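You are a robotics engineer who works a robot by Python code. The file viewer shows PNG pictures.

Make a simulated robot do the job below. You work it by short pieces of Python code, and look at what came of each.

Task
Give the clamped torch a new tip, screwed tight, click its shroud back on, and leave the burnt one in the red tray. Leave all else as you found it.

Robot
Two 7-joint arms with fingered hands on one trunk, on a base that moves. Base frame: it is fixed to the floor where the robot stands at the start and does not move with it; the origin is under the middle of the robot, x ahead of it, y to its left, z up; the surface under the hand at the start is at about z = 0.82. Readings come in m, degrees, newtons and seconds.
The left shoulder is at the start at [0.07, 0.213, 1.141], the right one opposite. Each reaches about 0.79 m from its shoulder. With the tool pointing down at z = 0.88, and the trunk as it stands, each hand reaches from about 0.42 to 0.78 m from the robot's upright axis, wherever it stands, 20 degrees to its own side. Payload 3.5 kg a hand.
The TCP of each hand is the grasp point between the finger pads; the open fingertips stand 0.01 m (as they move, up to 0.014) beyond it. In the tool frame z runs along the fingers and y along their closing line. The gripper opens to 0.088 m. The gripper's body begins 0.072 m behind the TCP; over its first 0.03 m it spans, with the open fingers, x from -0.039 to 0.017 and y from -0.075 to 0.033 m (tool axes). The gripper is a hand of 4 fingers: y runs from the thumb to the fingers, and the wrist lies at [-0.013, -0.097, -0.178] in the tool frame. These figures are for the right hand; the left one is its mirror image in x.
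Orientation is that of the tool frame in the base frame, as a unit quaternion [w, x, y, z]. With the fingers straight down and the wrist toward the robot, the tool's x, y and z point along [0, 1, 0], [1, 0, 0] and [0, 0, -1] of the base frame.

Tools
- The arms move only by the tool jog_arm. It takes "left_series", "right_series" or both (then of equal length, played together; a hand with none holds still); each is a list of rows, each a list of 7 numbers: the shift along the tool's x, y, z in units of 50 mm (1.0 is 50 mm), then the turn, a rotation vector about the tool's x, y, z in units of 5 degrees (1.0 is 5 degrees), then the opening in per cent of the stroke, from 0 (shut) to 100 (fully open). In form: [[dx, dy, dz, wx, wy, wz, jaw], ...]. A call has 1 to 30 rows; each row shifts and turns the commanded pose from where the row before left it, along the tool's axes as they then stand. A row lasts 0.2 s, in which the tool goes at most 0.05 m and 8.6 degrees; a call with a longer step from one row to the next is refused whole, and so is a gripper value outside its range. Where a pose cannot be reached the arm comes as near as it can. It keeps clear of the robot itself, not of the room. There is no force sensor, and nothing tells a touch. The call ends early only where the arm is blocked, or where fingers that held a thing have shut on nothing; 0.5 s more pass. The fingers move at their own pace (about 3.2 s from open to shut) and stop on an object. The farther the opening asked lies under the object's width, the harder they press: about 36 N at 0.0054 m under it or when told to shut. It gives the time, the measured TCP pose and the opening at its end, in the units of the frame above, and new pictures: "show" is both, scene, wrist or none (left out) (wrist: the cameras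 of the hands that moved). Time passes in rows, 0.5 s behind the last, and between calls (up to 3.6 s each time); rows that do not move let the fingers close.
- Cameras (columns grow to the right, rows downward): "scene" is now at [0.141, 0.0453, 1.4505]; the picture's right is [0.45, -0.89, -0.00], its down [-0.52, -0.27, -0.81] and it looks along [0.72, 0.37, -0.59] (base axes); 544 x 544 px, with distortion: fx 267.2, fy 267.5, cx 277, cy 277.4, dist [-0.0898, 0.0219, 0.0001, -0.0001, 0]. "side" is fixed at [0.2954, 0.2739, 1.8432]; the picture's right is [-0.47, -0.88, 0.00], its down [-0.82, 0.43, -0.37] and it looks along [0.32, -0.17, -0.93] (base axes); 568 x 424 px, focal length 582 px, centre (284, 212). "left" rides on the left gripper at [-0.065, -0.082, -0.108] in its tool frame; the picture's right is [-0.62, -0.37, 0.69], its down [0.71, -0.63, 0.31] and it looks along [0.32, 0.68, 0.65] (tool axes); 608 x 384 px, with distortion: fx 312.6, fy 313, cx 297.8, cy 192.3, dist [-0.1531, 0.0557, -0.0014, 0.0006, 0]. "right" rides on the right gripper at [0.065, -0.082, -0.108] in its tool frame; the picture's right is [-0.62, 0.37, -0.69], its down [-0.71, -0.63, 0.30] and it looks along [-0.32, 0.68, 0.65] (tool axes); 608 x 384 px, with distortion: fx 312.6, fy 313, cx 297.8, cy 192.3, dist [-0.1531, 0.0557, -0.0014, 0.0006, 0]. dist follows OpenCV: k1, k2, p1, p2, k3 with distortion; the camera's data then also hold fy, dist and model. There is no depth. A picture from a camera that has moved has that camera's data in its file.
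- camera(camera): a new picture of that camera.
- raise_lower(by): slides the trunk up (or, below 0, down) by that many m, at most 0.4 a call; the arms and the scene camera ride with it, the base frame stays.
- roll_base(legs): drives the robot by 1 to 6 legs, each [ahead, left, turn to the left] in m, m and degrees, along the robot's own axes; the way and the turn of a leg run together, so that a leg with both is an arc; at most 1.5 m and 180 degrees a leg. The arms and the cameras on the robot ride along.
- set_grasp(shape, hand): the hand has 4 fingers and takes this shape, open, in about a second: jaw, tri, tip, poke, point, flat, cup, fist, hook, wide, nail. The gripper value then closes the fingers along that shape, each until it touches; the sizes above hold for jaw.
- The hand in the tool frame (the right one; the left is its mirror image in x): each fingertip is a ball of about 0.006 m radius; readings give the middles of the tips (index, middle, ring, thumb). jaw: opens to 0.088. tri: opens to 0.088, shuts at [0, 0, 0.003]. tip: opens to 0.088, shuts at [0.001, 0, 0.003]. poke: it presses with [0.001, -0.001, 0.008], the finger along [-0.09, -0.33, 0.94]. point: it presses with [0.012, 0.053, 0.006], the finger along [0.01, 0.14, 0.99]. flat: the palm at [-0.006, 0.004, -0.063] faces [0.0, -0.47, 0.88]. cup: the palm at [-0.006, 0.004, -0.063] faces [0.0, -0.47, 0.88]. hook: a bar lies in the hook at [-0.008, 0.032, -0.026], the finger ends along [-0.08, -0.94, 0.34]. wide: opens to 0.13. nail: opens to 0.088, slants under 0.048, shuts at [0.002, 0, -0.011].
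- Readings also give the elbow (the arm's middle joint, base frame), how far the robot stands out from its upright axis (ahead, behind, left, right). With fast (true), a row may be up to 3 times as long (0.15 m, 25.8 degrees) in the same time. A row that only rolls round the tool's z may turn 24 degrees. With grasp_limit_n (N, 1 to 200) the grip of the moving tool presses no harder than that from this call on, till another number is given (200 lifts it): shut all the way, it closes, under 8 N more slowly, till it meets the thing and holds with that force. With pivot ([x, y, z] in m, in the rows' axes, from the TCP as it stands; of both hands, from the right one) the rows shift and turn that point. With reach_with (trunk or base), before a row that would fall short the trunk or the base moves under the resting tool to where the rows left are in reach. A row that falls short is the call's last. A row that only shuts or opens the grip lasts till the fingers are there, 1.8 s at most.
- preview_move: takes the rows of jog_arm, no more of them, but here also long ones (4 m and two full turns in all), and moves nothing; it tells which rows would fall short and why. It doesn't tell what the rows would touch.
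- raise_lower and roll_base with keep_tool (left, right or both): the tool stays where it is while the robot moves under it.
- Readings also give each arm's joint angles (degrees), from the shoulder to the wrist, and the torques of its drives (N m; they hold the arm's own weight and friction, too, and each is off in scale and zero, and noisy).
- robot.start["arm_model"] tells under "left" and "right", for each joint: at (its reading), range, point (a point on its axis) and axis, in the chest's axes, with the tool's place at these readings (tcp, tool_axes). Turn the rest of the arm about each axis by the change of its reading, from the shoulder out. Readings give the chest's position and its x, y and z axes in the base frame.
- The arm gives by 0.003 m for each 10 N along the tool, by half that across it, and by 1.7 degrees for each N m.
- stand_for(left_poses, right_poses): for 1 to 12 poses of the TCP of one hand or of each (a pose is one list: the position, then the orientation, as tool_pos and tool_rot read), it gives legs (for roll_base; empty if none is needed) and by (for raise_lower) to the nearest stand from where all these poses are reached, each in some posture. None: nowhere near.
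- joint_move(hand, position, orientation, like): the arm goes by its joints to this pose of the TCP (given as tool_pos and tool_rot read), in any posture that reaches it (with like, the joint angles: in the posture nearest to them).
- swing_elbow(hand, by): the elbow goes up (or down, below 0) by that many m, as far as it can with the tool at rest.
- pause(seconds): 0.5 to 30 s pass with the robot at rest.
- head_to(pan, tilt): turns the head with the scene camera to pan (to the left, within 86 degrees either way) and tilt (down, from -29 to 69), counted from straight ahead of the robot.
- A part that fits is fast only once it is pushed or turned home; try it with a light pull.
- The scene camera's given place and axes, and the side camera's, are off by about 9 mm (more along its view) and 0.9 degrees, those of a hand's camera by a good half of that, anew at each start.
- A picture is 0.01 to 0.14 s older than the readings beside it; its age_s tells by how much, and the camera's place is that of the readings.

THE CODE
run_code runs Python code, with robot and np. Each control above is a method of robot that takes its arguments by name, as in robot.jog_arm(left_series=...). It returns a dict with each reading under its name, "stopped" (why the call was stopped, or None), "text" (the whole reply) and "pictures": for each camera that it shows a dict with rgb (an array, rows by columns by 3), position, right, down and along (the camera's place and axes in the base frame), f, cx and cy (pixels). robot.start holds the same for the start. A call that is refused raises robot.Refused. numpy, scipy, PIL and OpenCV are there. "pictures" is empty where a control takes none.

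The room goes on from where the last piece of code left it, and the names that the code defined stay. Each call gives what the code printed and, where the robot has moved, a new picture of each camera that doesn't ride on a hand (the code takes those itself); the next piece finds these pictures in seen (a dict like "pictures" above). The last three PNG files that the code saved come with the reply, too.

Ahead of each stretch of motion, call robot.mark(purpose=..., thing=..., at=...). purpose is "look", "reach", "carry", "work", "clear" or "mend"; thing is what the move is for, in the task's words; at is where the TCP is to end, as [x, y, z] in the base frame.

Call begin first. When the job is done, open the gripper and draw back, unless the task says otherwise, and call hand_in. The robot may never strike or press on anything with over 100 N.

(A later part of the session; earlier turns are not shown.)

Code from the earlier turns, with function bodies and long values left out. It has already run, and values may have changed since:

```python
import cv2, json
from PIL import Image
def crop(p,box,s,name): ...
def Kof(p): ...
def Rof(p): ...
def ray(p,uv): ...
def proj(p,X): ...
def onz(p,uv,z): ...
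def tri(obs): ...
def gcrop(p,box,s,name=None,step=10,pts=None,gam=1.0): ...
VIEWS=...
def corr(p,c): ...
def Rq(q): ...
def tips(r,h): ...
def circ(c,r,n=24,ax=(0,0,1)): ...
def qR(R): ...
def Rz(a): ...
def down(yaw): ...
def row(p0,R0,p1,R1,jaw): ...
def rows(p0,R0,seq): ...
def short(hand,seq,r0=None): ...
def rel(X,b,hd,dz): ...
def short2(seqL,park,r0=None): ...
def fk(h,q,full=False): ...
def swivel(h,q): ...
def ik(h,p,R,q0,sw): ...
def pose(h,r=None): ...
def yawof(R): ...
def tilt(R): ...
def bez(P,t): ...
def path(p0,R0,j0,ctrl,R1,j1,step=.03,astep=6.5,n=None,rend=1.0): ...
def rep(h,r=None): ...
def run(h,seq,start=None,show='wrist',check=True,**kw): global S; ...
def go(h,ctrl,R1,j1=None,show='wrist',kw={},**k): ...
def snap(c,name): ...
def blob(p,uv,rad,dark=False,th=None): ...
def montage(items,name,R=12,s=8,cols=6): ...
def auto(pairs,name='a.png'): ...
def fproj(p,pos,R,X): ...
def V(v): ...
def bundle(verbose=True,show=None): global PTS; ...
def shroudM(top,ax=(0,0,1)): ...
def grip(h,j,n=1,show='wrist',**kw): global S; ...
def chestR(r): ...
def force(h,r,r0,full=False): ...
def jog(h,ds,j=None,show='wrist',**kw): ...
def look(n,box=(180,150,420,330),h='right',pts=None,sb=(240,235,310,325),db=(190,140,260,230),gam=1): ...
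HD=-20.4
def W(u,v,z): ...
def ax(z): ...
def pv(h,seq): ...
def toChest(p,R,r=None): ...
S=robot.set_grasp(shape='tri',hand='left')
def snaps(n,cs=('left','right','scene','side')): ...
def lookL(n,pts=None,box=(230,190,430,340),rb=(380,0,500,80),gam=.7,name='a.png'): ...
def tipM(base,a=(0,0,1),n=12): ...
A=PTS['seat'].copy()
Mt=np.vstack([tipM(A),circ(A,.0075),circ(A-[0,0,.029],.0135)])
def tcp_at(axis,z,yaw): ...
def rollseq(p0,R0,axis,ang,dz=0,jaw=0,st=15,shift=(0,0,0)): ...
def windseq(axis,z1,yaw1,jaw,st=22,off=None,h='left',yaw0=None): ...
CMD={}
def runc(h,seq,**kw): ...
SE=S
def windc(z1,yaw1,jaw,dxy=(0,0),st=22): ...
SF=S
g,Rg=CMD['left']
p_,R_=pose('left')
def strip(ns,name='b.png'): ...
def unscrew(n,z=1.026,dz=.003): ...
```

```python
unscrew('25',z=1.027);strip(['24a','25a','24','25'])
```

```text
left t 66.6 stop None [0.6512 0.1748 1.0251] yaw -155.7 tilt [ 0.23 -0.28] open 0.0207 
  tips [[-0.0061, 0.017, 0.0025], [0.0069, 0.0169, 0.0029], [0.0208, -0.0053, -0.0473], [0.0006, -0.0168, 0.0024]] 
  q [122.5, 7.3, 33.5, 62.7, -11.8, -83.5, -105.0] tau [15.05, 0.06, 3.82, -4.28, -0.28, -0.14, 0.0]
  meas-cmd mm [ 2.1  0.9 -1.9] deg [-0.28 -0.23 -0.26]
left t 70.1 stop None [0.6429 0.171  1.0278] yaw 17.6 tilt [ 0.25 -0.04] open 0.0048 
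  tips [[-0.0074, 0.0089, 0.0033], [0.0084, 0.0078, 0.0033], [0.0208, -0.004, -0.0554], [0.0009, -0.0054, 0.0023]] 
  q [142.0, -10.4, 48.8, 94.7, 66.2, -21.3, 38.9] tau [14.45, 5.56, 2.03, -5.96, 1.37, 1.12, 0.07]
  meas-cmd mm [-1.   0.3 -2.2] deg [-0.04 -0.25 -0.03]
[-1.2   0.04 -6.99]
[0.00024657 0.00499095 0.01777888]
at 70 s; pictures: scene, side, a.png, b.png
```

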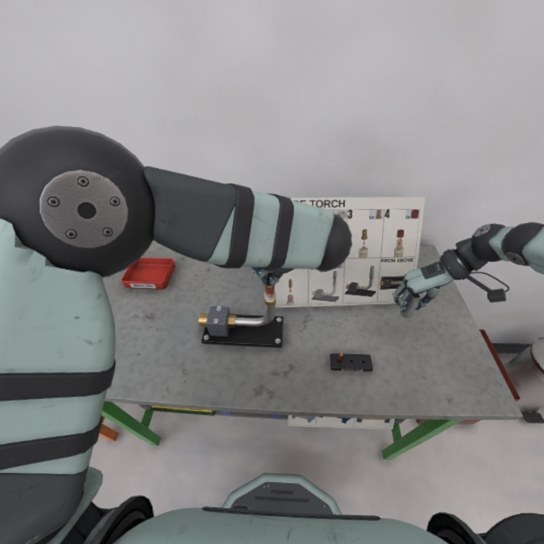

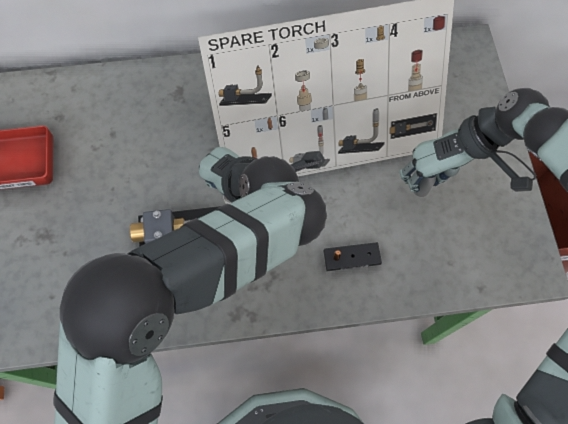

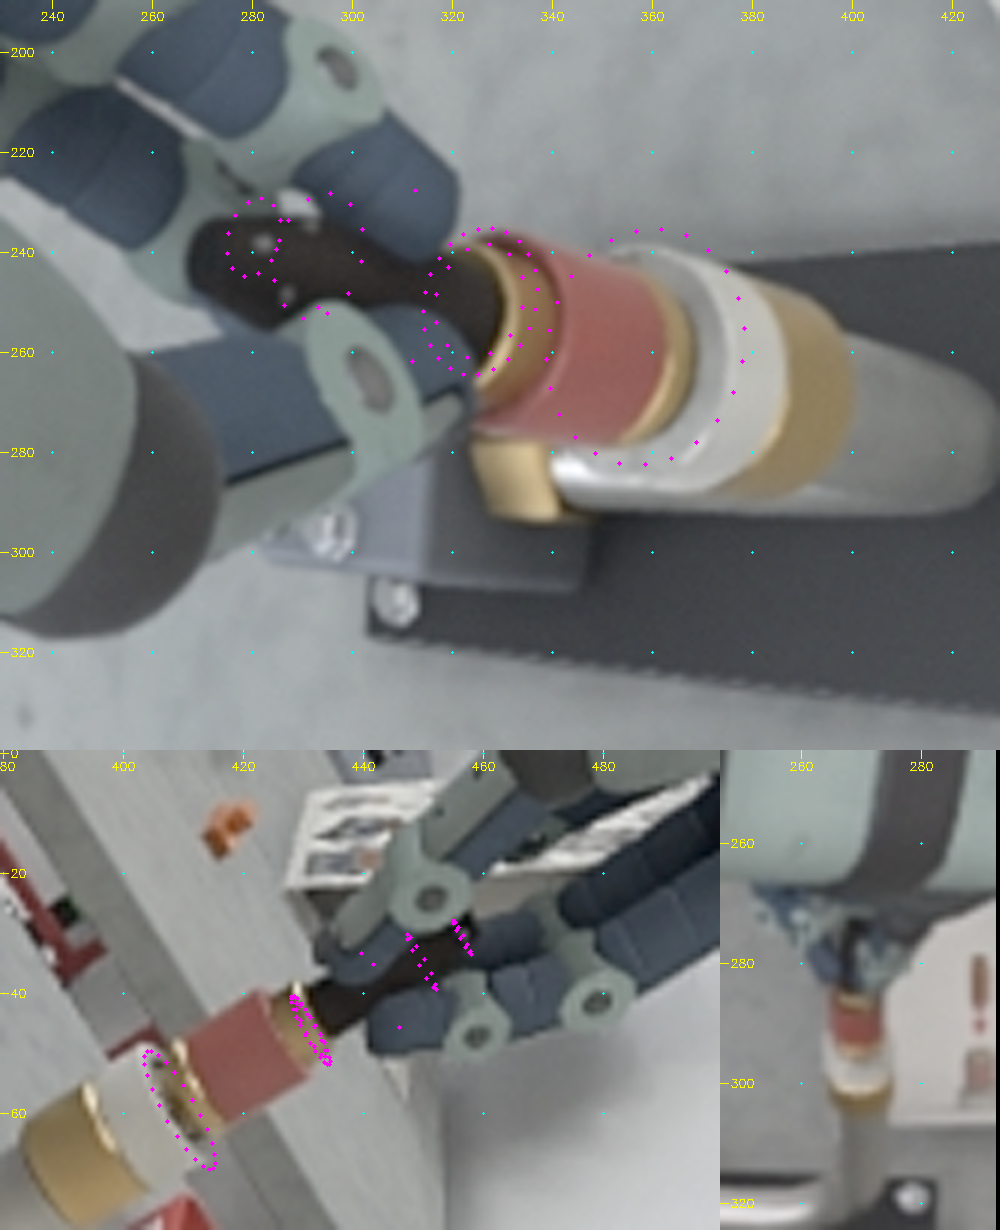

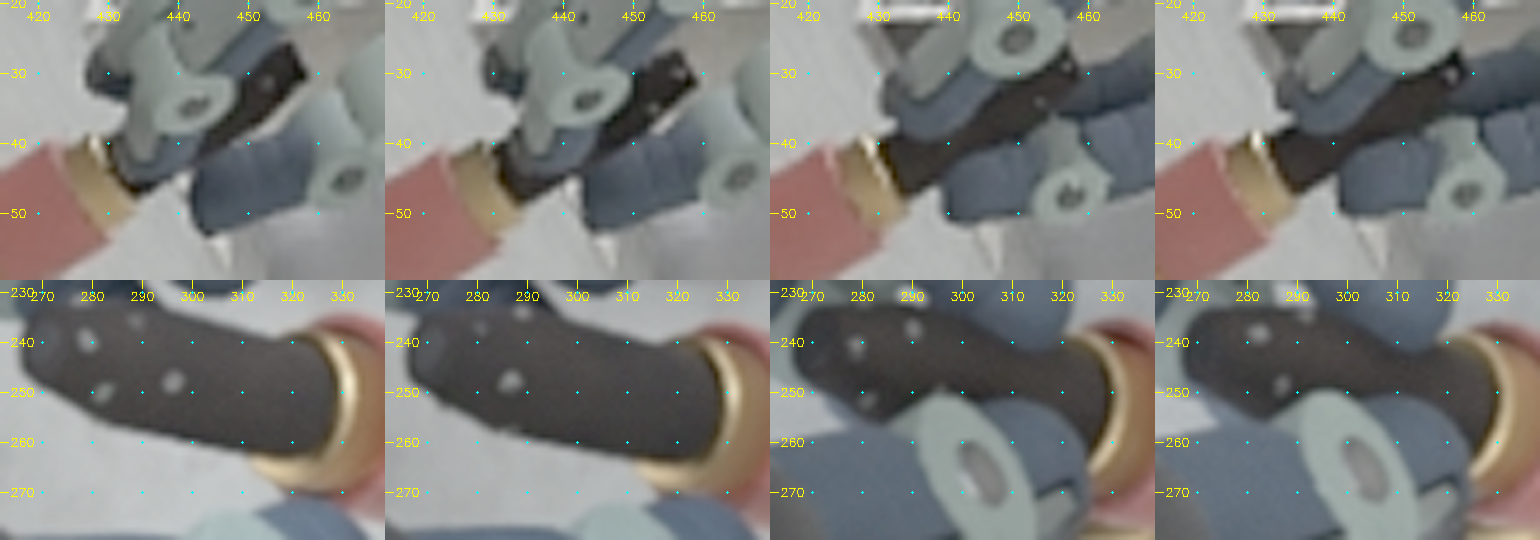

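```python
def axisview(v,z0=.955,z1=1.05,w=.018,res=.00015,ref=None,gam=.7,A_=None):
    q=V(ref or v);A_=A if A_ is None else A_;d=A_-q['position'];e=np.array([d[1],-d[0],0]);e/=np.linalg.norm(e)
    zz=np.arange(z1,z0,-res);xx=np.arange(-w,w,res)
    X=np.array([A_[0],A_[1],0])+zz[:,None,None]*np.array([0,0,1])+xx[None,:,None]*e
    uv=fproj(q,q['position'],Rof(q),X).astype(np.float32)
    im=cv2.remap(VIEWS[v][1]['rgb'],uv[...,0],uv[...,1],cv2.INTER_CUBIC);im=np.ascontiguousarray((255*(im/255.)**gam).astype(np.uint8))
    for z in np.arange(round(z0*200)/200,z1,.005):
        y=int((z1-z)/res);cv2.line(im,(0,y),(10,y),(255,255,0),1);cv2.putText(im,f'{z:.3f}',(12,y+4),0,.35,(255,255,0),1);cv2.circle(im,(im.shape[1]//2,y),1,(0,255,255),-1)
    cv2.putText(im,v,(100,14),0,.5,(255,0,255),1);return im
Image.fromarray(np.hstack([axisview('right'+n,ref='right11') for n in ['11','15','17','20','22','24','25']])).save('a.png')
Image.fromarray(np.hstack([gcrop(V('left'+n),(315,225,405,300),6,gam=.7) for n in ['13','21','25a']])).save('b.png')
```

```text
at 70 s; pictures: a.png, b.png
```

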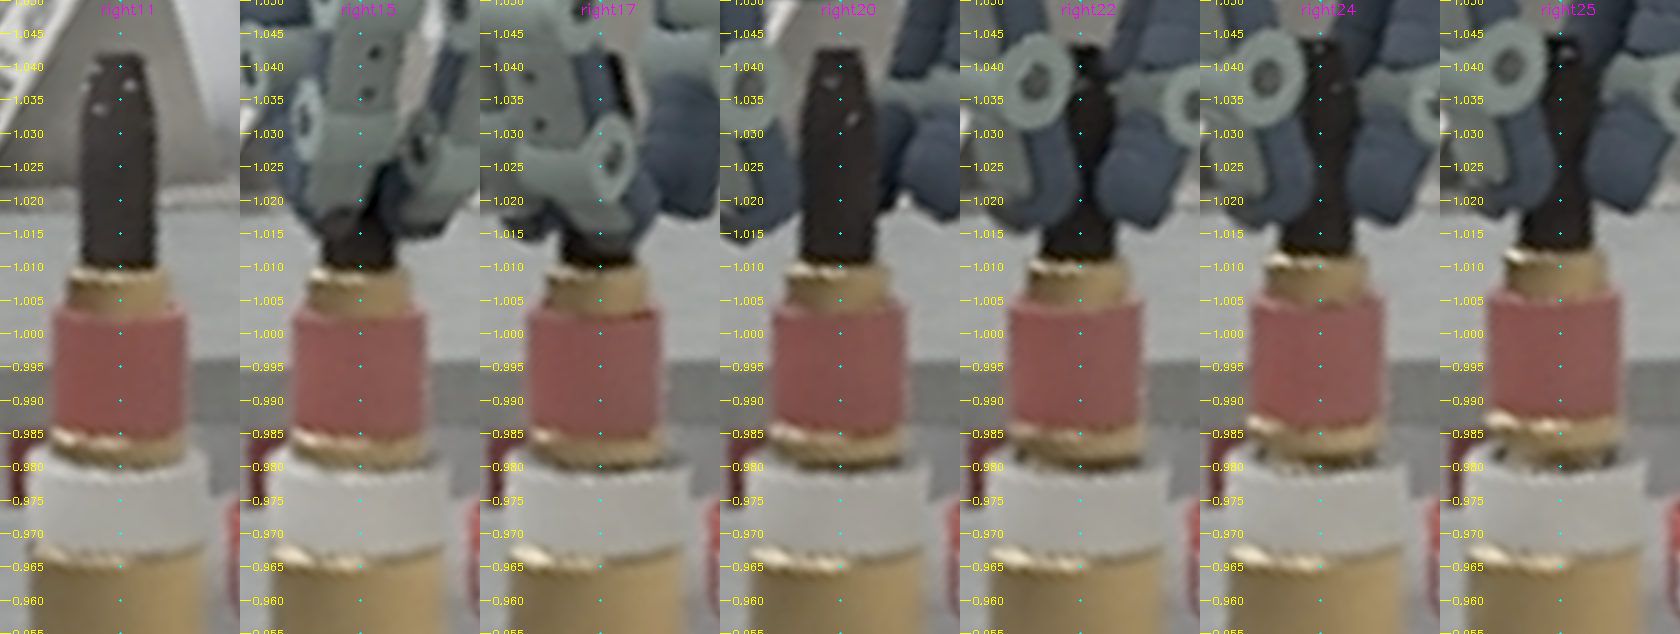

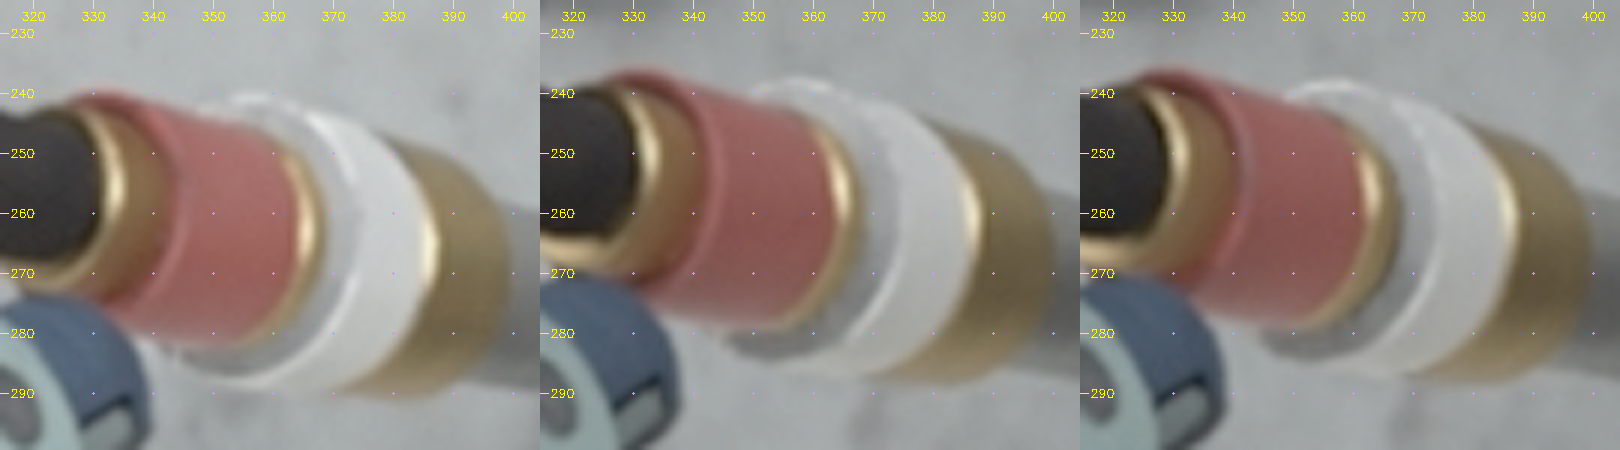

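```python
robot.mark(purpose='mend',thing='brass tip holder of the torch',at=list(ax(1.026)))
Y0,Y1=HD-135,HD+38
SH=np.array([-.0022,-.001,0])
def endp(z): return tcp_at(A,z,Y1)+SH
def startp(z): return tcp_at(A,z,Y0)
def to_pose(p0,R0,p1,yaw1,jaw,st):
    y0=yawof(R0);y0-=360*(y0>90);ang=yaw1-y0;e=rollseq(p0,R0,A,ang)[-1][0]
    return rollseq(p0,R0,A,ang,jaw=jaw,st=st,shift=p1-e)
runc('left',to_pose(*CMD['left'],startp(1.027),Y0,0,18))
print(force('left',S,SF));snaps('26')
def screw(n,z,dz=-.0006,jaw=24,**kw):
    runc('left',[(*CMD['left'],jaw)]+to_pose(*CMD['left'],endp(z),Y1,jaw,22))
    snaps(n+'a')
    runc('left',[(*CMD['left'],0)]+to_pose(*CMD['left'],startp(z+dz),Y0,0,18),**kw)
    print(force('left',S,SF));snaps(n)
screw('27',1.027)
def av(ns,name='a.png',**k): Image.fromarray(np.hstack([axisview('right'+n,ref='right11',**k) for n in ns])).save(name)
av(['11','25','26','27a','27']);strip(['25','26','27a','27'])
```

```text
left t 72.6 stop None [0.6498 0.1731 1.0274] yaw -155.7 tilt [ 0.26 -0.44] open 0.0057 
  tips [[-0.006, 0.0119, 0.0036], [0.0092, 0.0053, 0.0019], [0.0223, -0.0032, -0.0555], [-0.0008, -0.0071, 0.0027]] 
  q [122.6, 7.3, 33.5, 62.9, -11.5, -83.3, -105.3] tau [14.46, -0.13, 3.59, -3.0, -0.43, -0.78, 0.03]
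  meas-cmd mm [ 0.7 -0.8  0.4] deg [-0.44 -0.26 -0.26]
[ 3.91 -1.22  0.75]
left t 75.8 stop None [0.6435 0.1731 1.0257] yaw 17.7 tilt [ 0.02 -0.16] open 0.0229 
  tips [[-0.0067, 0.0161, 0.0028], [0.0082, 0.0168, 0.0028], [0.0213, -0.0057, -0.0468], [0.0001, -0.0179, 0.0017]] 
  q [140.9, -9.5, 49.8, 94.5, 67.7, -20.2, 38.4] tau [10.99, 4.54, 1.96, -4.16, 0.72, 0.34, -0.08]
  meas-cmd mm [-0.4  2.4 -1.3] deg [-0.16 -0.02  0.06]
left t 79.5 stop None [0.65   0.1738 1.0255] yaw -155.8 tilt [ 0.2  -0.54] open 0.0044 
  tips [[-0.008, 0.0091, 0.0032], [0.0068, 0.008, 0.0041], [0.0211, -0.0026, -0.0549], [-0.0004, -0.0074, 0.0019]] 
  q [122.4, 7.3, 34.1, 63.0, -9.4, -83.3, -107.1] tau [15.95, 2.03, 2.16, -4.44, 0.02, -1.17, 0.16]
  meas-cmd mm [ 0.9 -0.1 -0.9] deg [-0.54 -0.2  -0.36]
[ 0.04 -6.09 -2.21]
at 80 s; pictures: scene, side, a.png, b.png
```

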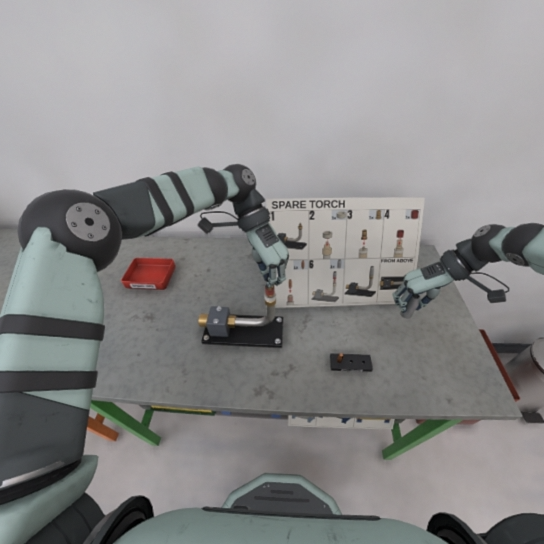

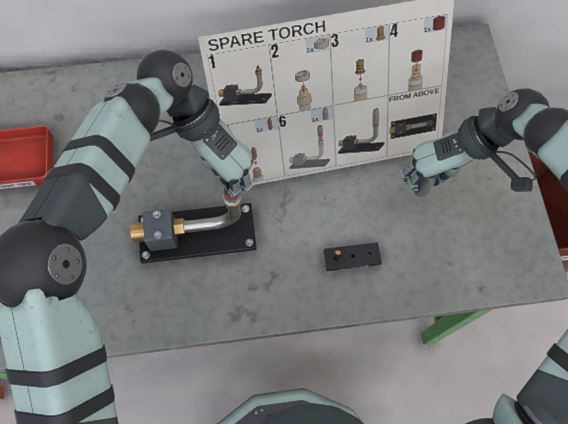

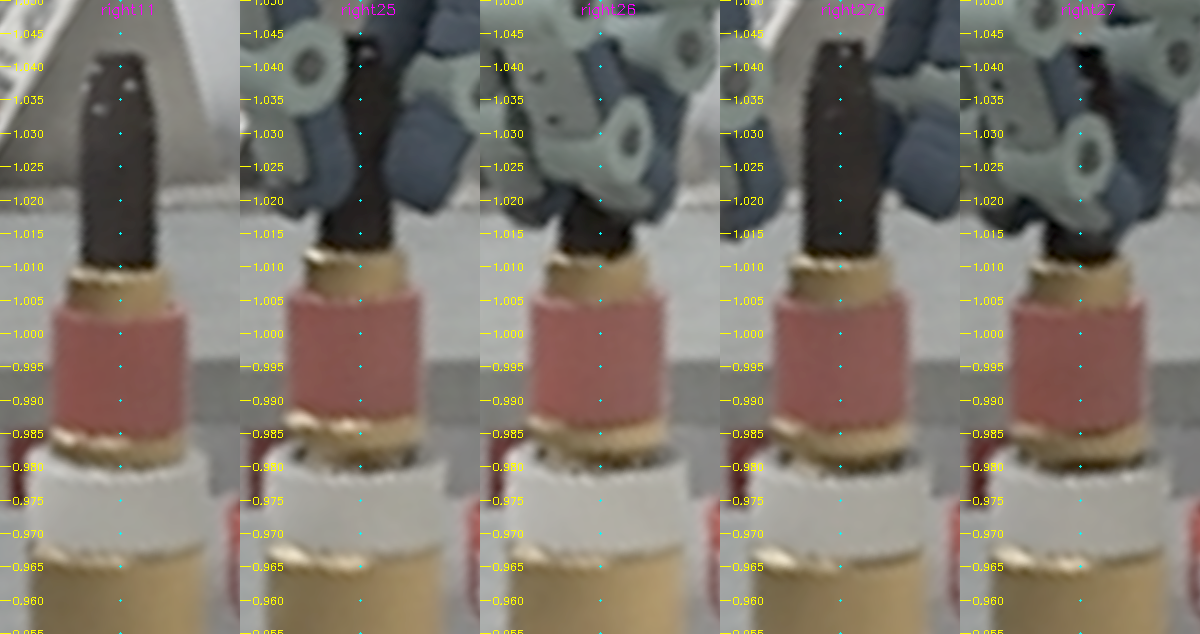

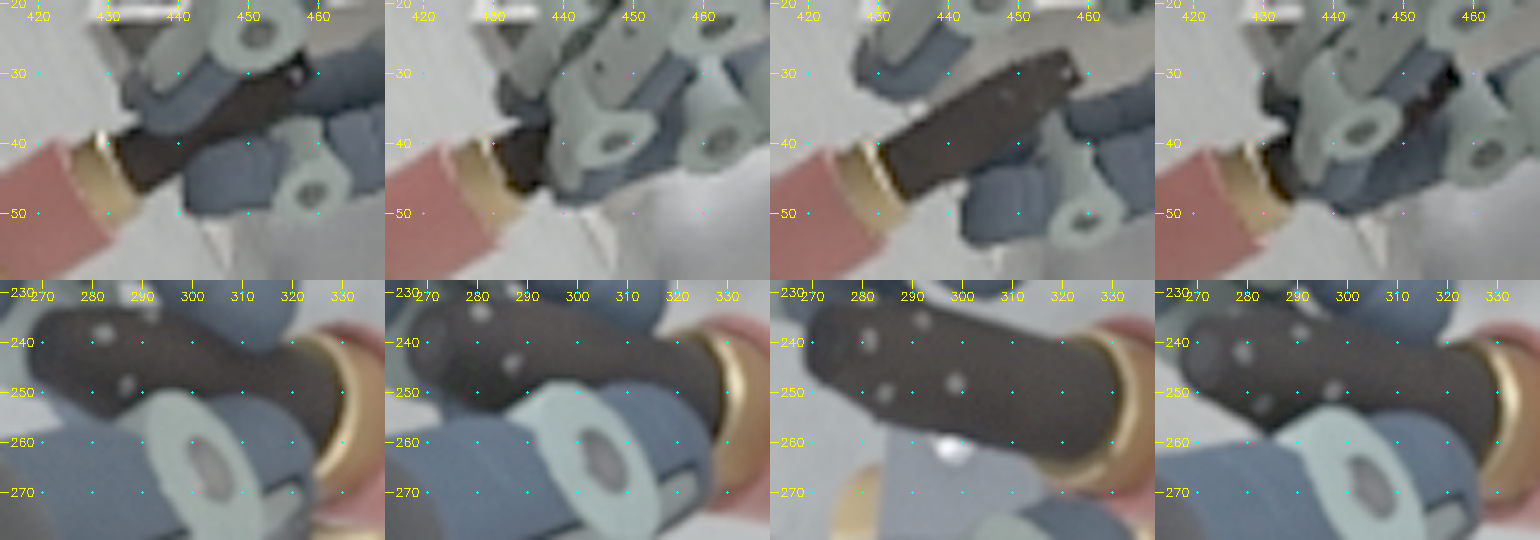

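```python
def endp(z): return tcp_at(A,z,Y1)+[-.002,-.0018,0]
def startp(z): return tcp_at(A,z,Y0)+[0,-.0007,0]
screw('28',1.026);screw('29',1.0255)
av(['11','27','28a','28','29a','29']);strip(['28a','28','29a','29']);strip(['13','17','21','24a'],'c.png')
```

```text
left t 83.1 stop None [0.6447 0.1719 1.0263] yaw 17.7 tilt [ 0.09 -0.07] open 0.0225 
  tips [[-0.0067, 0.0169, 0.0023], [0.0064, 0.017, 0.0033], [0.0217, -0.0063, -0.046], [-0.0002, -0.0169, 0.0019]] 
  q [140.8, -10.0, 49.7, 93.8, 67.8, -20.6, 38.2] tau [11.13, 4.19, 1.88, -4.36, 0.52, 0.3, -0.08]
  meas-cmd mm [0.6 2.  0.3] deg [-0.07 -0.09  0.06]
left t 87.2 stop None [0.6494 0.1774 1.025 ] yaw -155.8 tilt [-0.34 -0.32] open 0.0073 
  tips [[-0.0071, 0.0076, 0.0019], [0.0081, 0.0122, 0.0026], [0.021, -0.0036, -0.055], [-0.0011, -0.0049, 0.0024]] 
  q [122.2, 7.4, 34.3, 62.7, -8.4, -83.8, -107.7] tau [16.53, -0.63, 4.48, -3.72, -0.77, 0.19, -0.08]
  meas-cmd mm [ 0.3  4.2 -0.4] deg [-0.32  0.34 -0.36]
[ 2.07  3.49 -0.6 ]
left t 91.1 stop None [0.6433 0.1709 1.0244] yaw 17.4 tilt [-0.02  0.16] open 0.0207 
  tips [[-0.0065, 0.0167, 0.0041], [0.0085, 0.0158, 0.0043], [0.0205, -0.0062, -0.0468], [0.0, -0.0171, 0.0024]] 
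  q [139.6, -9.5, 50.6, 93.4, 69.0, -19.6, 37.3] tau [11.89, 4.88, 2.09, -3.93, 0.55, 0.42, -0.08]
  meas-cmd mm [-0.8  1.  -1.1] deg [ 0.16  0.02 -0.19]
left t 94.8 stop None [0.6487 0.1759 1.0235] yaw -155.7 tilt [ 0.16 -0.38] open 0.0012 
  tips [[-0.0071, 0.0004, 0.0027], [0.0068, 0.0108, 0.003], [0.0205, -0.0032, -0.055], [-0.0011, -0.0059, 0.002]] 
  q [122.5, 7.4, 34.3, 63.4, -7.8, -83.1, -108.3] tau [15.32, 0.05, 3.46, -4.77, -0.48, 0.25, -0.08]
  meas-cmd mm [-0.4  2.7 -1.4] deg [-0.38 -0.17 -0.26]
[-0.97  1.67  0.41]
at 95 s; pictures: scene, side, a.png, b.png, c.png
```

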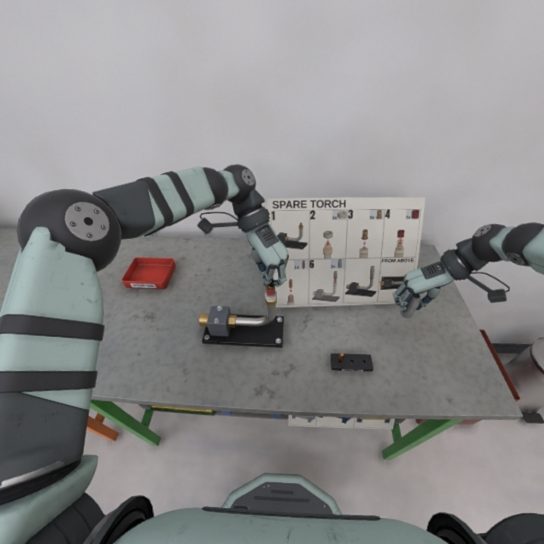

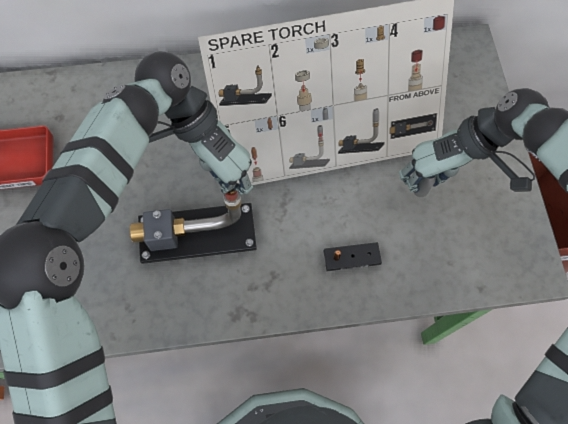

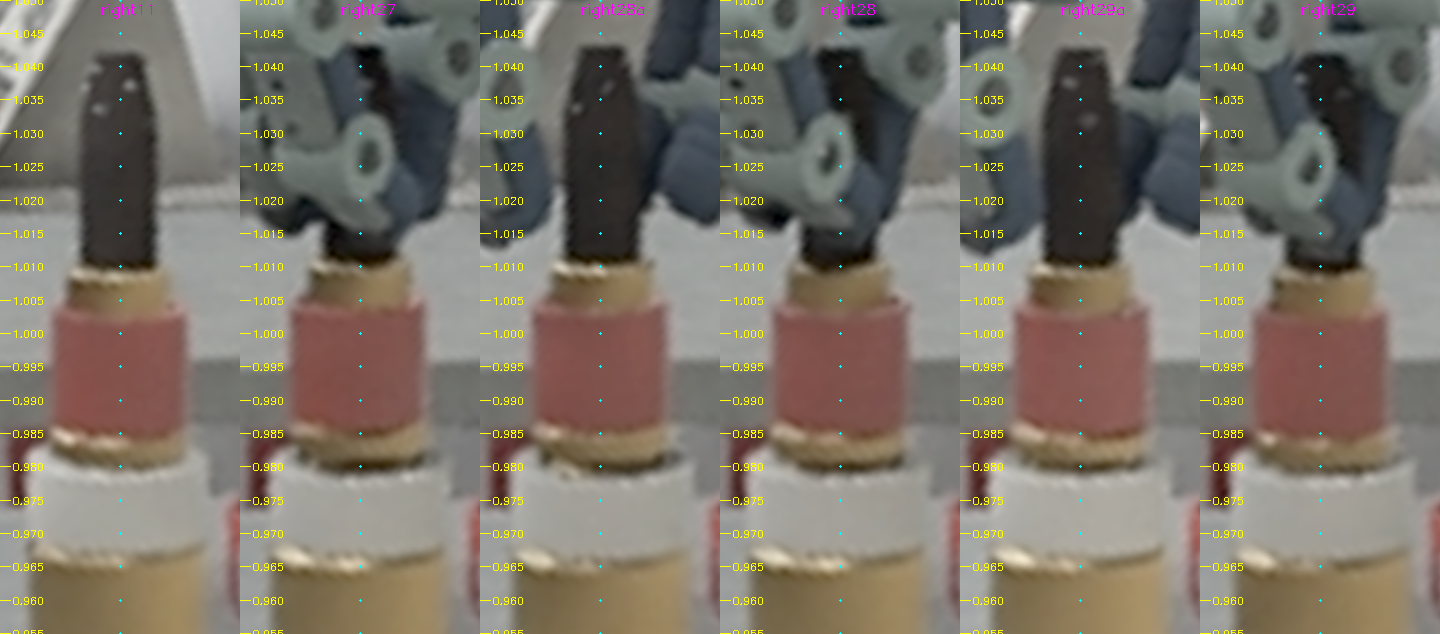

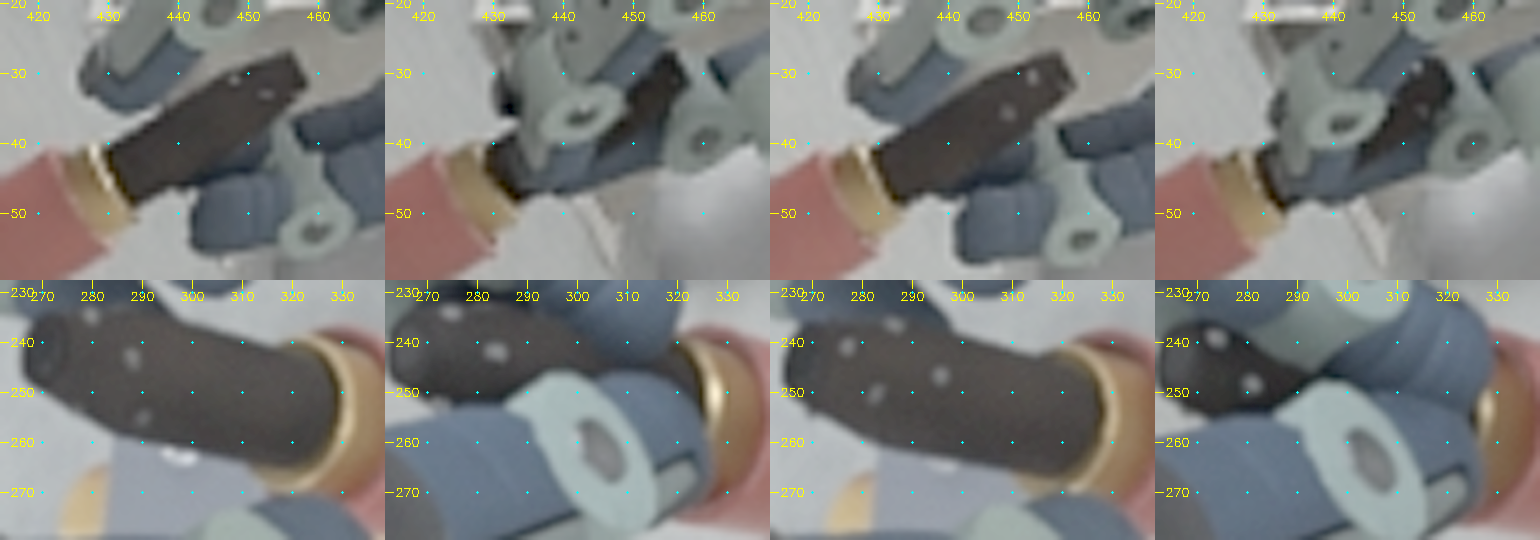

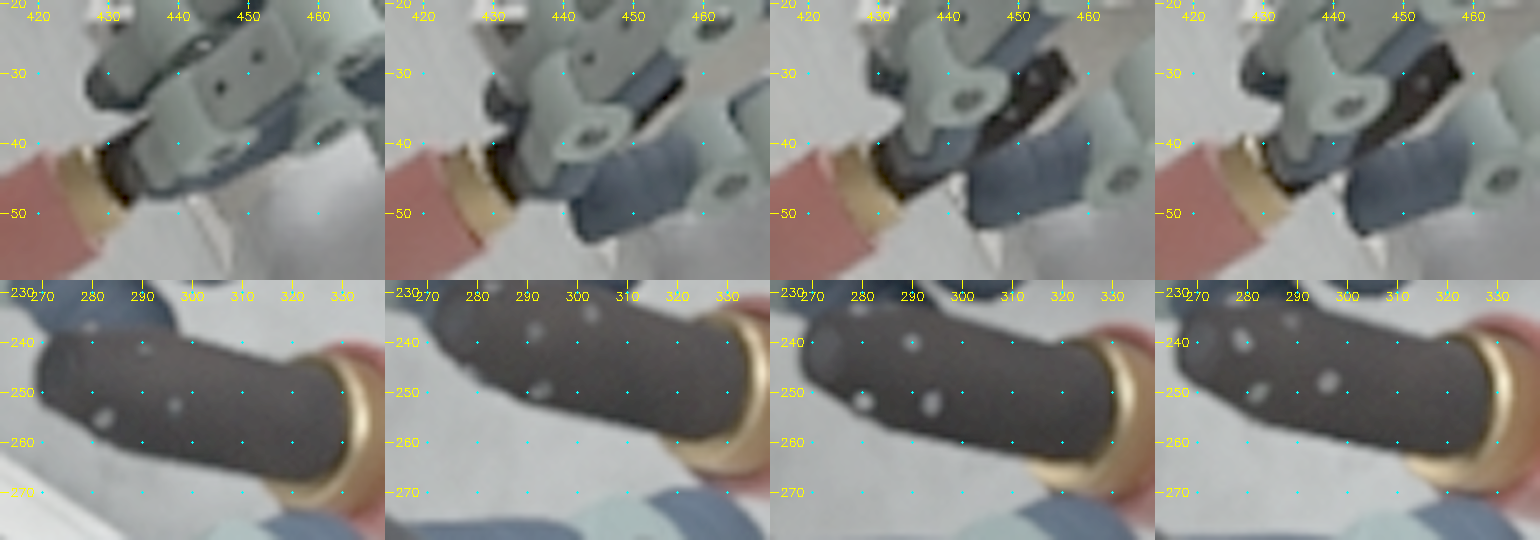

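```python
runc('left',[(*CMD['left'],32)]+to_pose(*CMD['left'],endp(1.0135),Y1,32,22));SE2=S
snaps('30a');lookL('30a',Mt)
def prof(v,ref='right11',w=.004):
    q=V(ref);d=A-q['position'];e=np.array([d[1],-d[0],0]);e/=np.linalg.norm(e)
    zz=np.arange(.955,1.055,.0001);xx=np.linspace(0,w,15)
    X=np.array([A[0],A[1],0])+zz[:,None,None]*np.array([0,0,1])+xx[None,:,None]*e
    uv=fproj(q,q['position'],Rof(q),X).astype(np.float32)
    return zz,cv2.remap(VIEWS[v][1]['rgb'].astype(np.float32),uv[...,0],uv[...,1],cv2.INTER_CUBIC).mean(1)
def zshift(v,z0,z1,ref='right11'):
    zz,a=prof(ref);_,b=prof(v);m=np.where((zz>z0)&(zz<z1))[0];best=[]
    for s in range(-20,45):
        x=a[m]-a[m].mean(0);y=b[m+s]-b[m+s].mean(0);best.append((x*y).sum()/np.sqrt((x*x).sum()*(y*y).sum()))
    return (np.argmax(best)-20)*.1
def rise(n):
    b=zshift('right'+n,.960,.973);return round(b,2),round(zshift('right'+n,.9825,.992)-b,2),round(zshift('right'+n,.998,1.0125)-b,2)
for n in ['12','13','15','17','20','22','24','25','27a','28a','29a','29','30a']:print(n,rise(n))
av(['11','17','29a','30a'],'b.png')
```

```text
left t 98.8 stop None [0.6437 0.1704 1.0136] yaw 17.4 tilt [0.3  0.21] open 0.0292 
  tips [[-0.0074, 0.0202, 0.0033], [0.0068, 0.0202, 0.0024], [0.0201, -0.0059, -0.0464], [0.0002, -0.0212, 0.0026]] 
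  q [137.8, -9.3, 51.3, 94.0, 69.8, -17.3, 38.5] tau [12.09, 4.82, 2.49, -3.62, 0.66, 0.42, -0.06]
  meas-cmd mm [-0.4  0.5  0.1] deg [ 0.21 -0.3  -0.19]
12 (np.float64(-0.2), np.float64(-0.2), np.float64(-0.3))
13 (np.float64(-0.2), np.float64(-0.1), np.float64(-0.4))
15 (np.float64(-0.3), np.float64(0.2), np.float64(-0.1))
17 (np.float64(-0.3), np.float64(-0.3), np.float64(0.4))
20 (np.float64(-0.3), np.float64(0.3), np.float64(0.9))
22 (np.float64(-0.3), np.float64(1.1), np.float64(1.3))
24 (np.float64(-0.2), np.float64(1.3), np.float64(2.0))
25 (np.float64(-0.1), np.float64(2.8), np.float64(2.7))
27a (np.float64(-0.6), np.float64(1.5), np.float64(2.4))
28a (np.float64(-0.8), np.float64(1.5), np.float64(1.7))
29a (np.float64(-0.5), np.float64(0.0), np.float64(0.8))
29 (np.float64(-0.8), np.float64(0.8), np.float64(0.1))
30a (np.float64(-0.3), np.float64(0.3), np.float64(0.4))
at 99 s; pictures: scene, side, a.png, b.png
```

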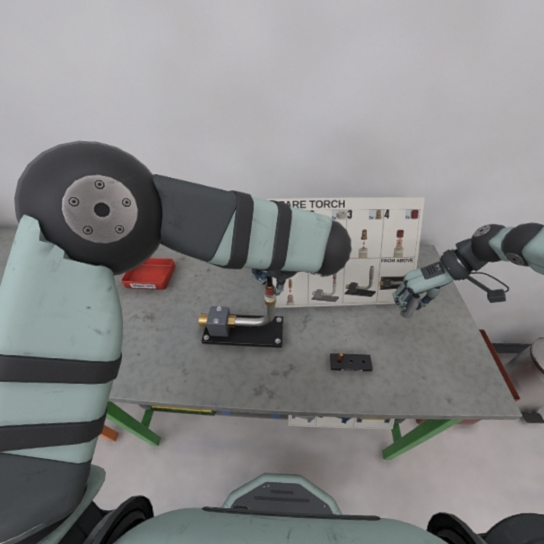

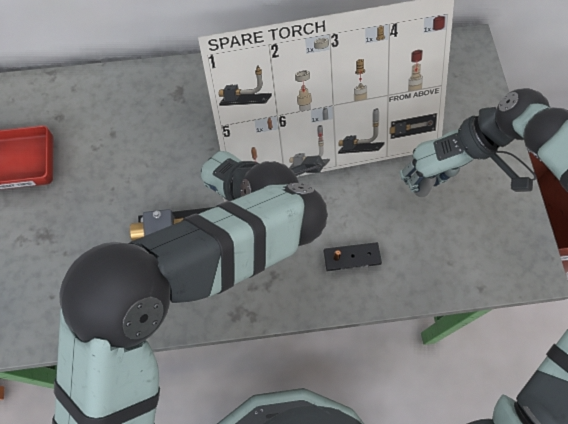

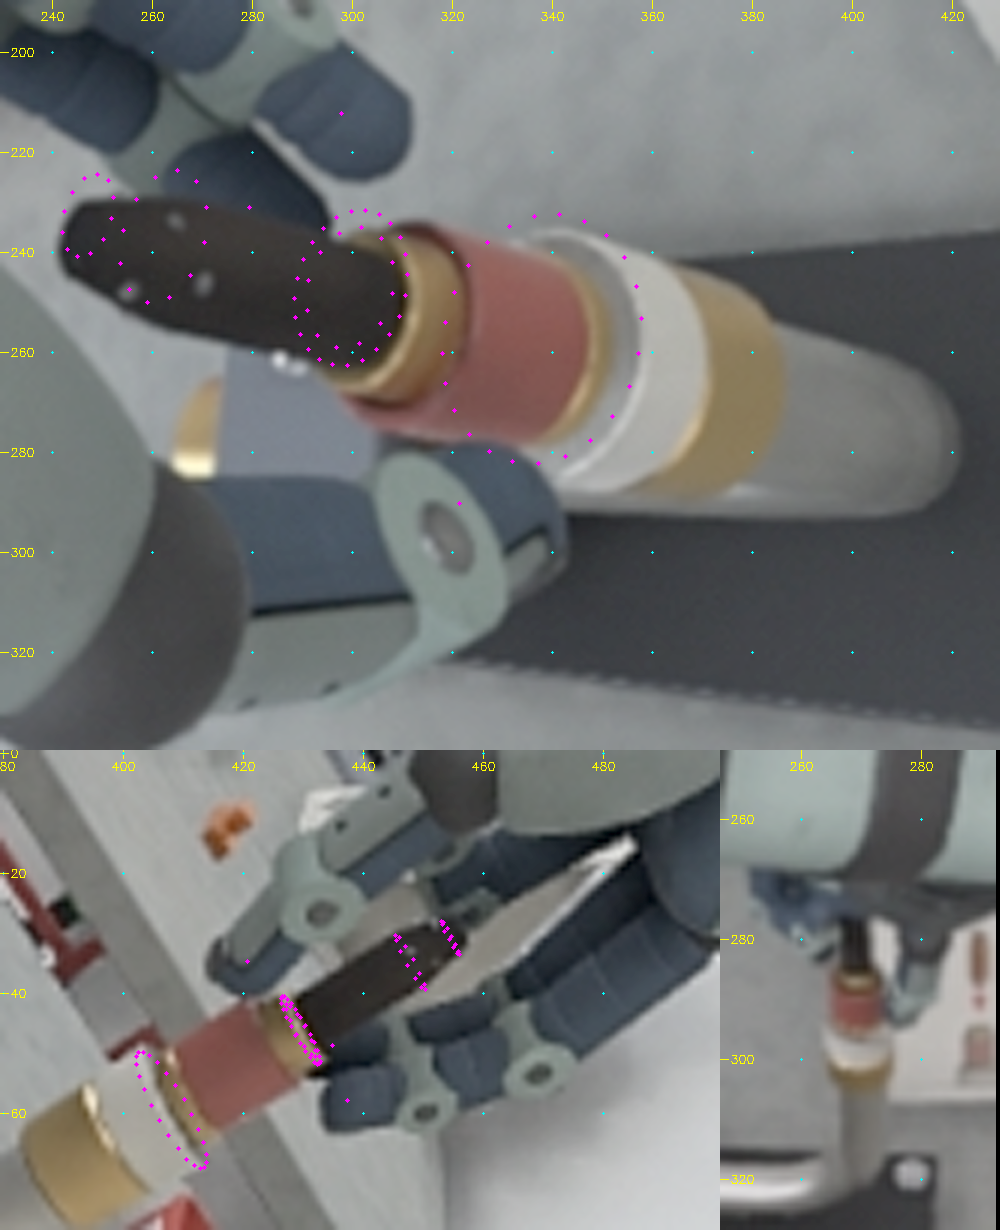

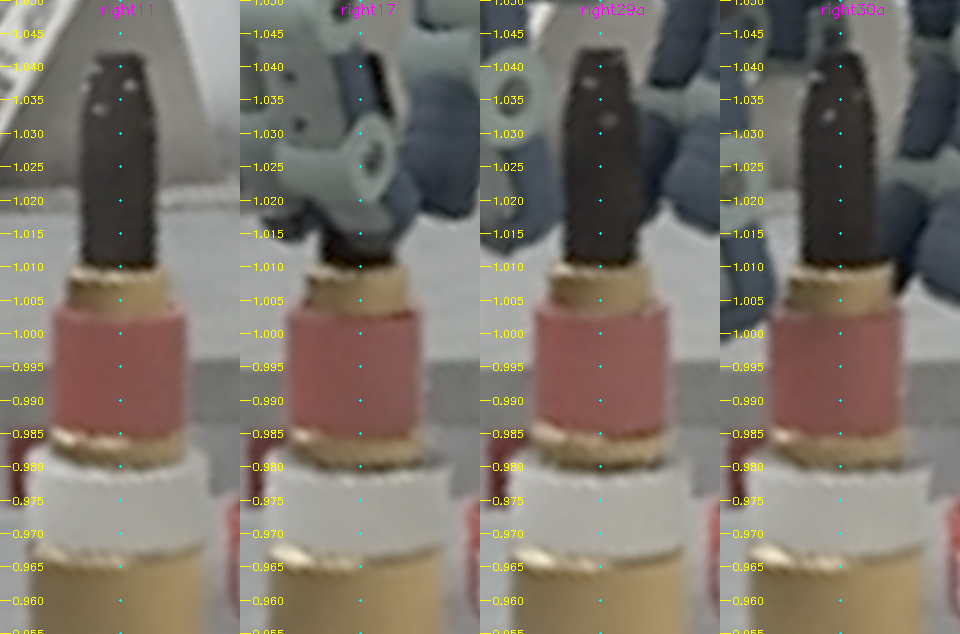

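```python
g=endp(1.0128)+down(Y1)@[.0005,0,0]
runc('left',[(g,down(Y1),32),(g,down(Y1),0)],grasp_limit_n=20)
print(force('left',S,SE2));snaps('30b');lookL('30b',Mt);av(['11','30a','30b'],'b.png',w=.03)
```

```text
left t 100.9 stop None [0.6439 0.1707 1.0134] yaw 17.4 tilt [0.32 0.05] open 0.0078 
  tips [[-0.0084, 0.0097, 0.0028], [0.0074, 0.015, 0.003], [0.0206, -0.0064, -0.0488], [0.0, -0.0082, 0.0025]] 
  q [137.7, -9.4, 51.3, 94.1, 69.8, -17.2, 38.6] tau [10.8, 3.54, 2.63, -3.03, 0.47, -0.24, -0.13]
  meas-cmd mm [-0.   0.3  0.6] deg [ 0.05 -0.32 -0.19]
[ 2.36 -0.6   1.83]
at 101 s; pictures: scene, side, a.png, b.png
```

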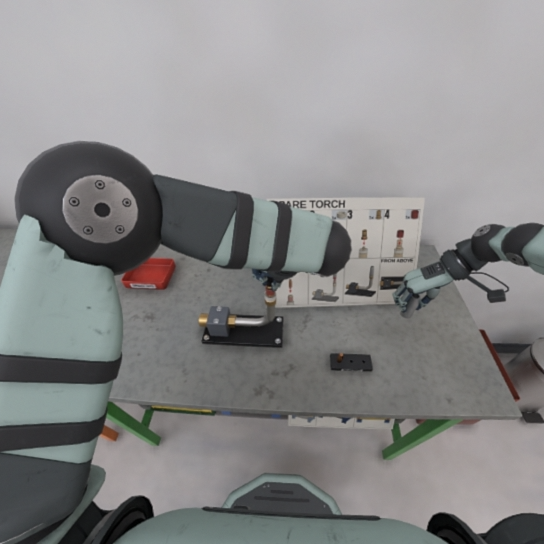

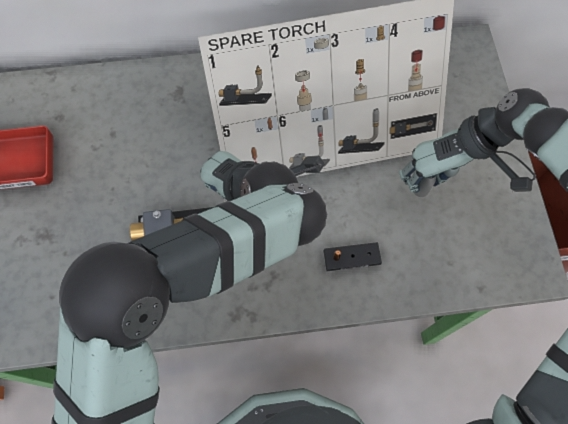

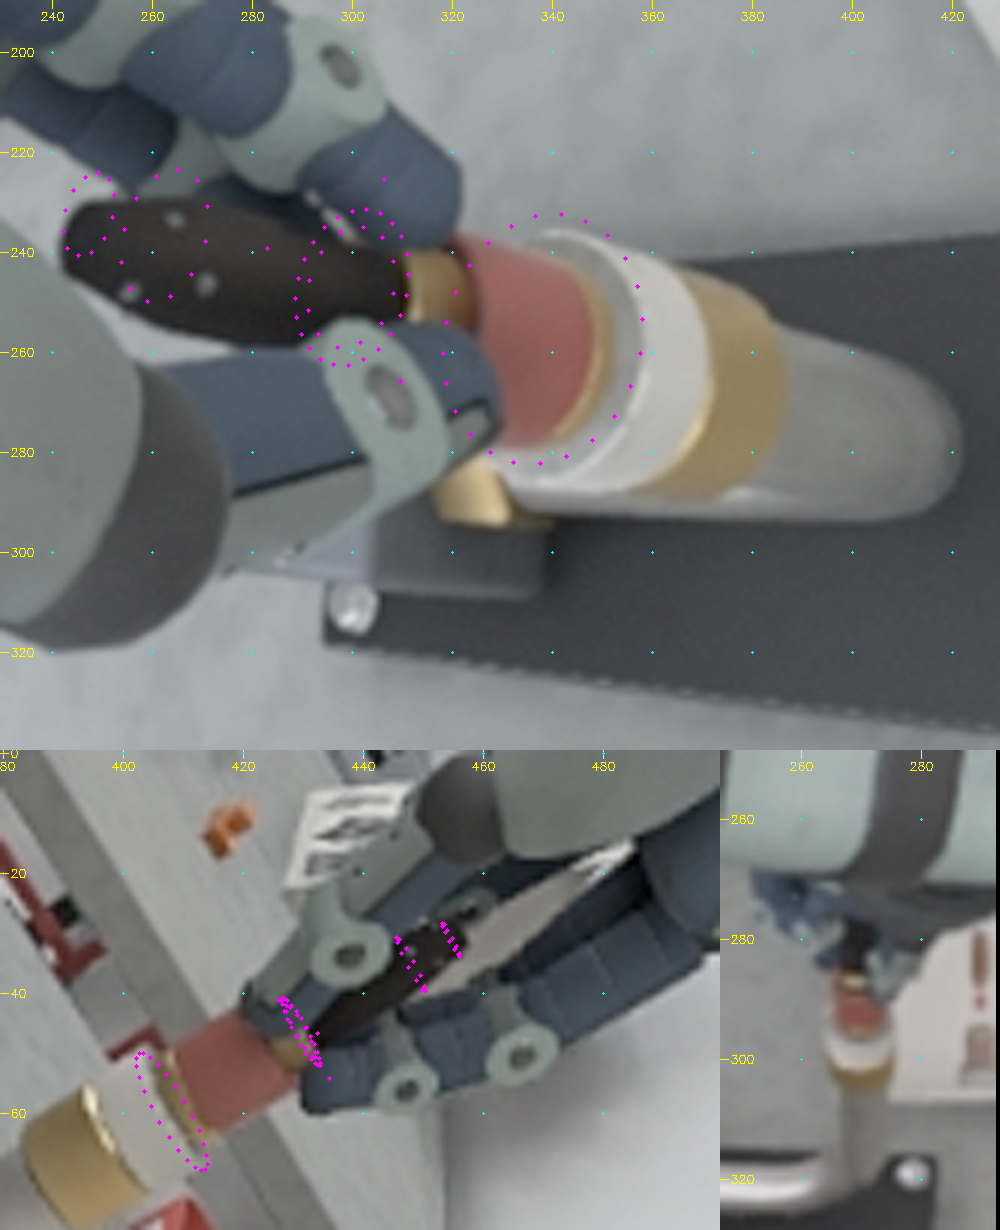

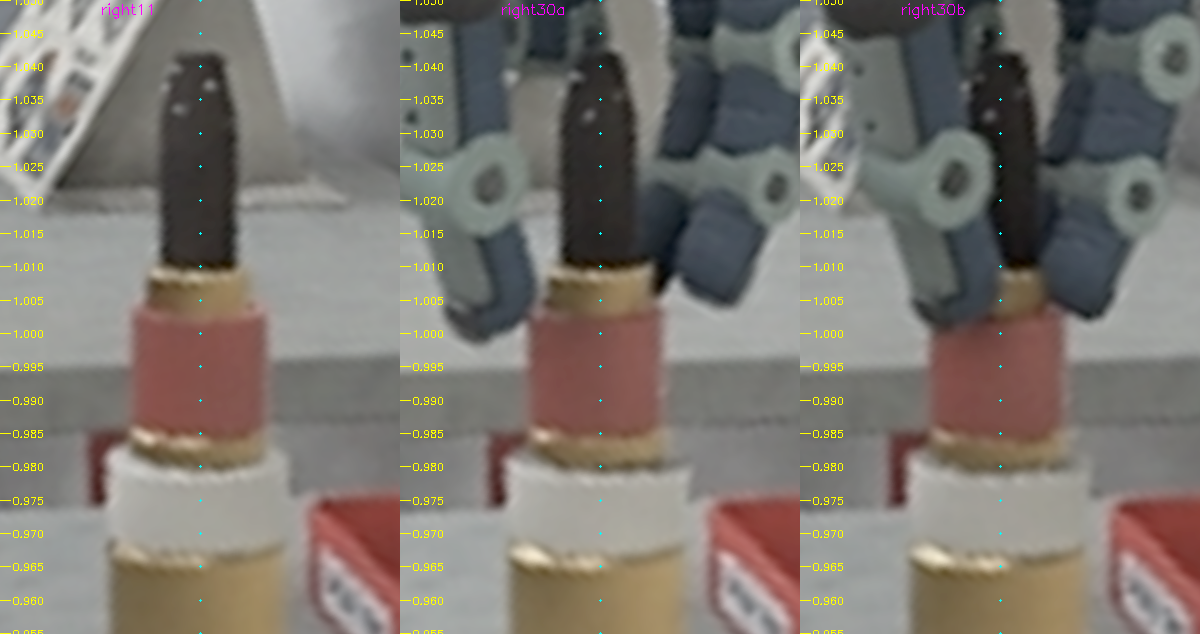

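```python
from scipy.ndimage import label,binary_fill_holes
def darkmask(v,s=4):
    im=cv2.resize(VIEWS[v][1]['rgb'],None,fx=s,fy=s,interpolation=cv2.INTER_CUBIC).astype(float);im=cv2.GaussianBlur(im,(0,0),2)
    return (im.mean(2)<62)&(im[...,2]-im[...,0]<9)
def fitaxis(v,dz=0):
    q=V(v);s=4;m=darkmask(v).astype(np.float32)
    uv=(proj(q,tipM(A+[0,0,dz],n=36))+.5)*s-.5;x0,y0=(uv.min(0)-12).astype(int);x1,y1=(uv.max(0)+12).astype(int)
    t=np.zeros((y1-y0,x1-x0),np.float32);cv2.fillConvexPoly(t,cv2.convexHull(np.round(uv-[x0,y0]).astype(np.int32)),1.);t=t*2-1
    c=cv2.matchTemplate(m[y0-48:y1+48,x0-48:x1+48],t,cv2.TM_CCORR);j,i=np.unravel_index(c.argmax(),c.shape)
    return np.array([i-48,j-48])/s
def unwrap(v,dz=0,d=None):
    q=V(v);d=fitaxis(v,dz) if d is None else d
    az=np.radians(np.arange(0,360,.3));hh=np.arange(.032,.016,-.00016);r=np.interp(hh,[0,.023,.031,.032],[.006,.006,.004,.003])
    Nn=np.stack([np.cos(az),np.sin(az),0*az],-1)
    X=A+[0,0,dz]+hh[:,None,None]*np.array([0,0,1])+r[:,None,None]*Nn[None]
    uv=(fproj(q,q['position'],Rof(q),X)+d).astype(np.float32)
    im=cv2.remap(VIEWS[v][1]['rgb'],uv[...,0],uv[...,1],cv2.INTER_CUBIC);e=q['position']-A;e[2]=0;e/=np.linalg.norm(e)
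    im=np.ascontiguousarray(np.clip(im*2.2,0,255).astype(np.uint8)*((Nn@e)>.1)[None,:,None].astype(np.uint8))
    for a in range(0,360,30):cv2.line(im,(int(a/.3),90),(int(a/.3),100),(255,255,0),1);cv2.putText(im,str(a),(int(a/.3)+2,98),0,.35,(255,255,0),1)
    cv2.putText(im,v+str(d),(0,12),0,.45,(255,0,255),1);return im
L_=[('right10',0),('left12',0),('left13',0),('left17',.0005),('left20',.001),('left21',.001),('left24a',.0016),('left25a',.0022),('left27a',.0022),('left28a',.0016),('left29a',.001),('left30a',.0005)]
Image.fromarray(np.vstack([unwrap(*x) for x in L_])).save('a.png')
```

```text
at 101 s; pictures: a.png
```

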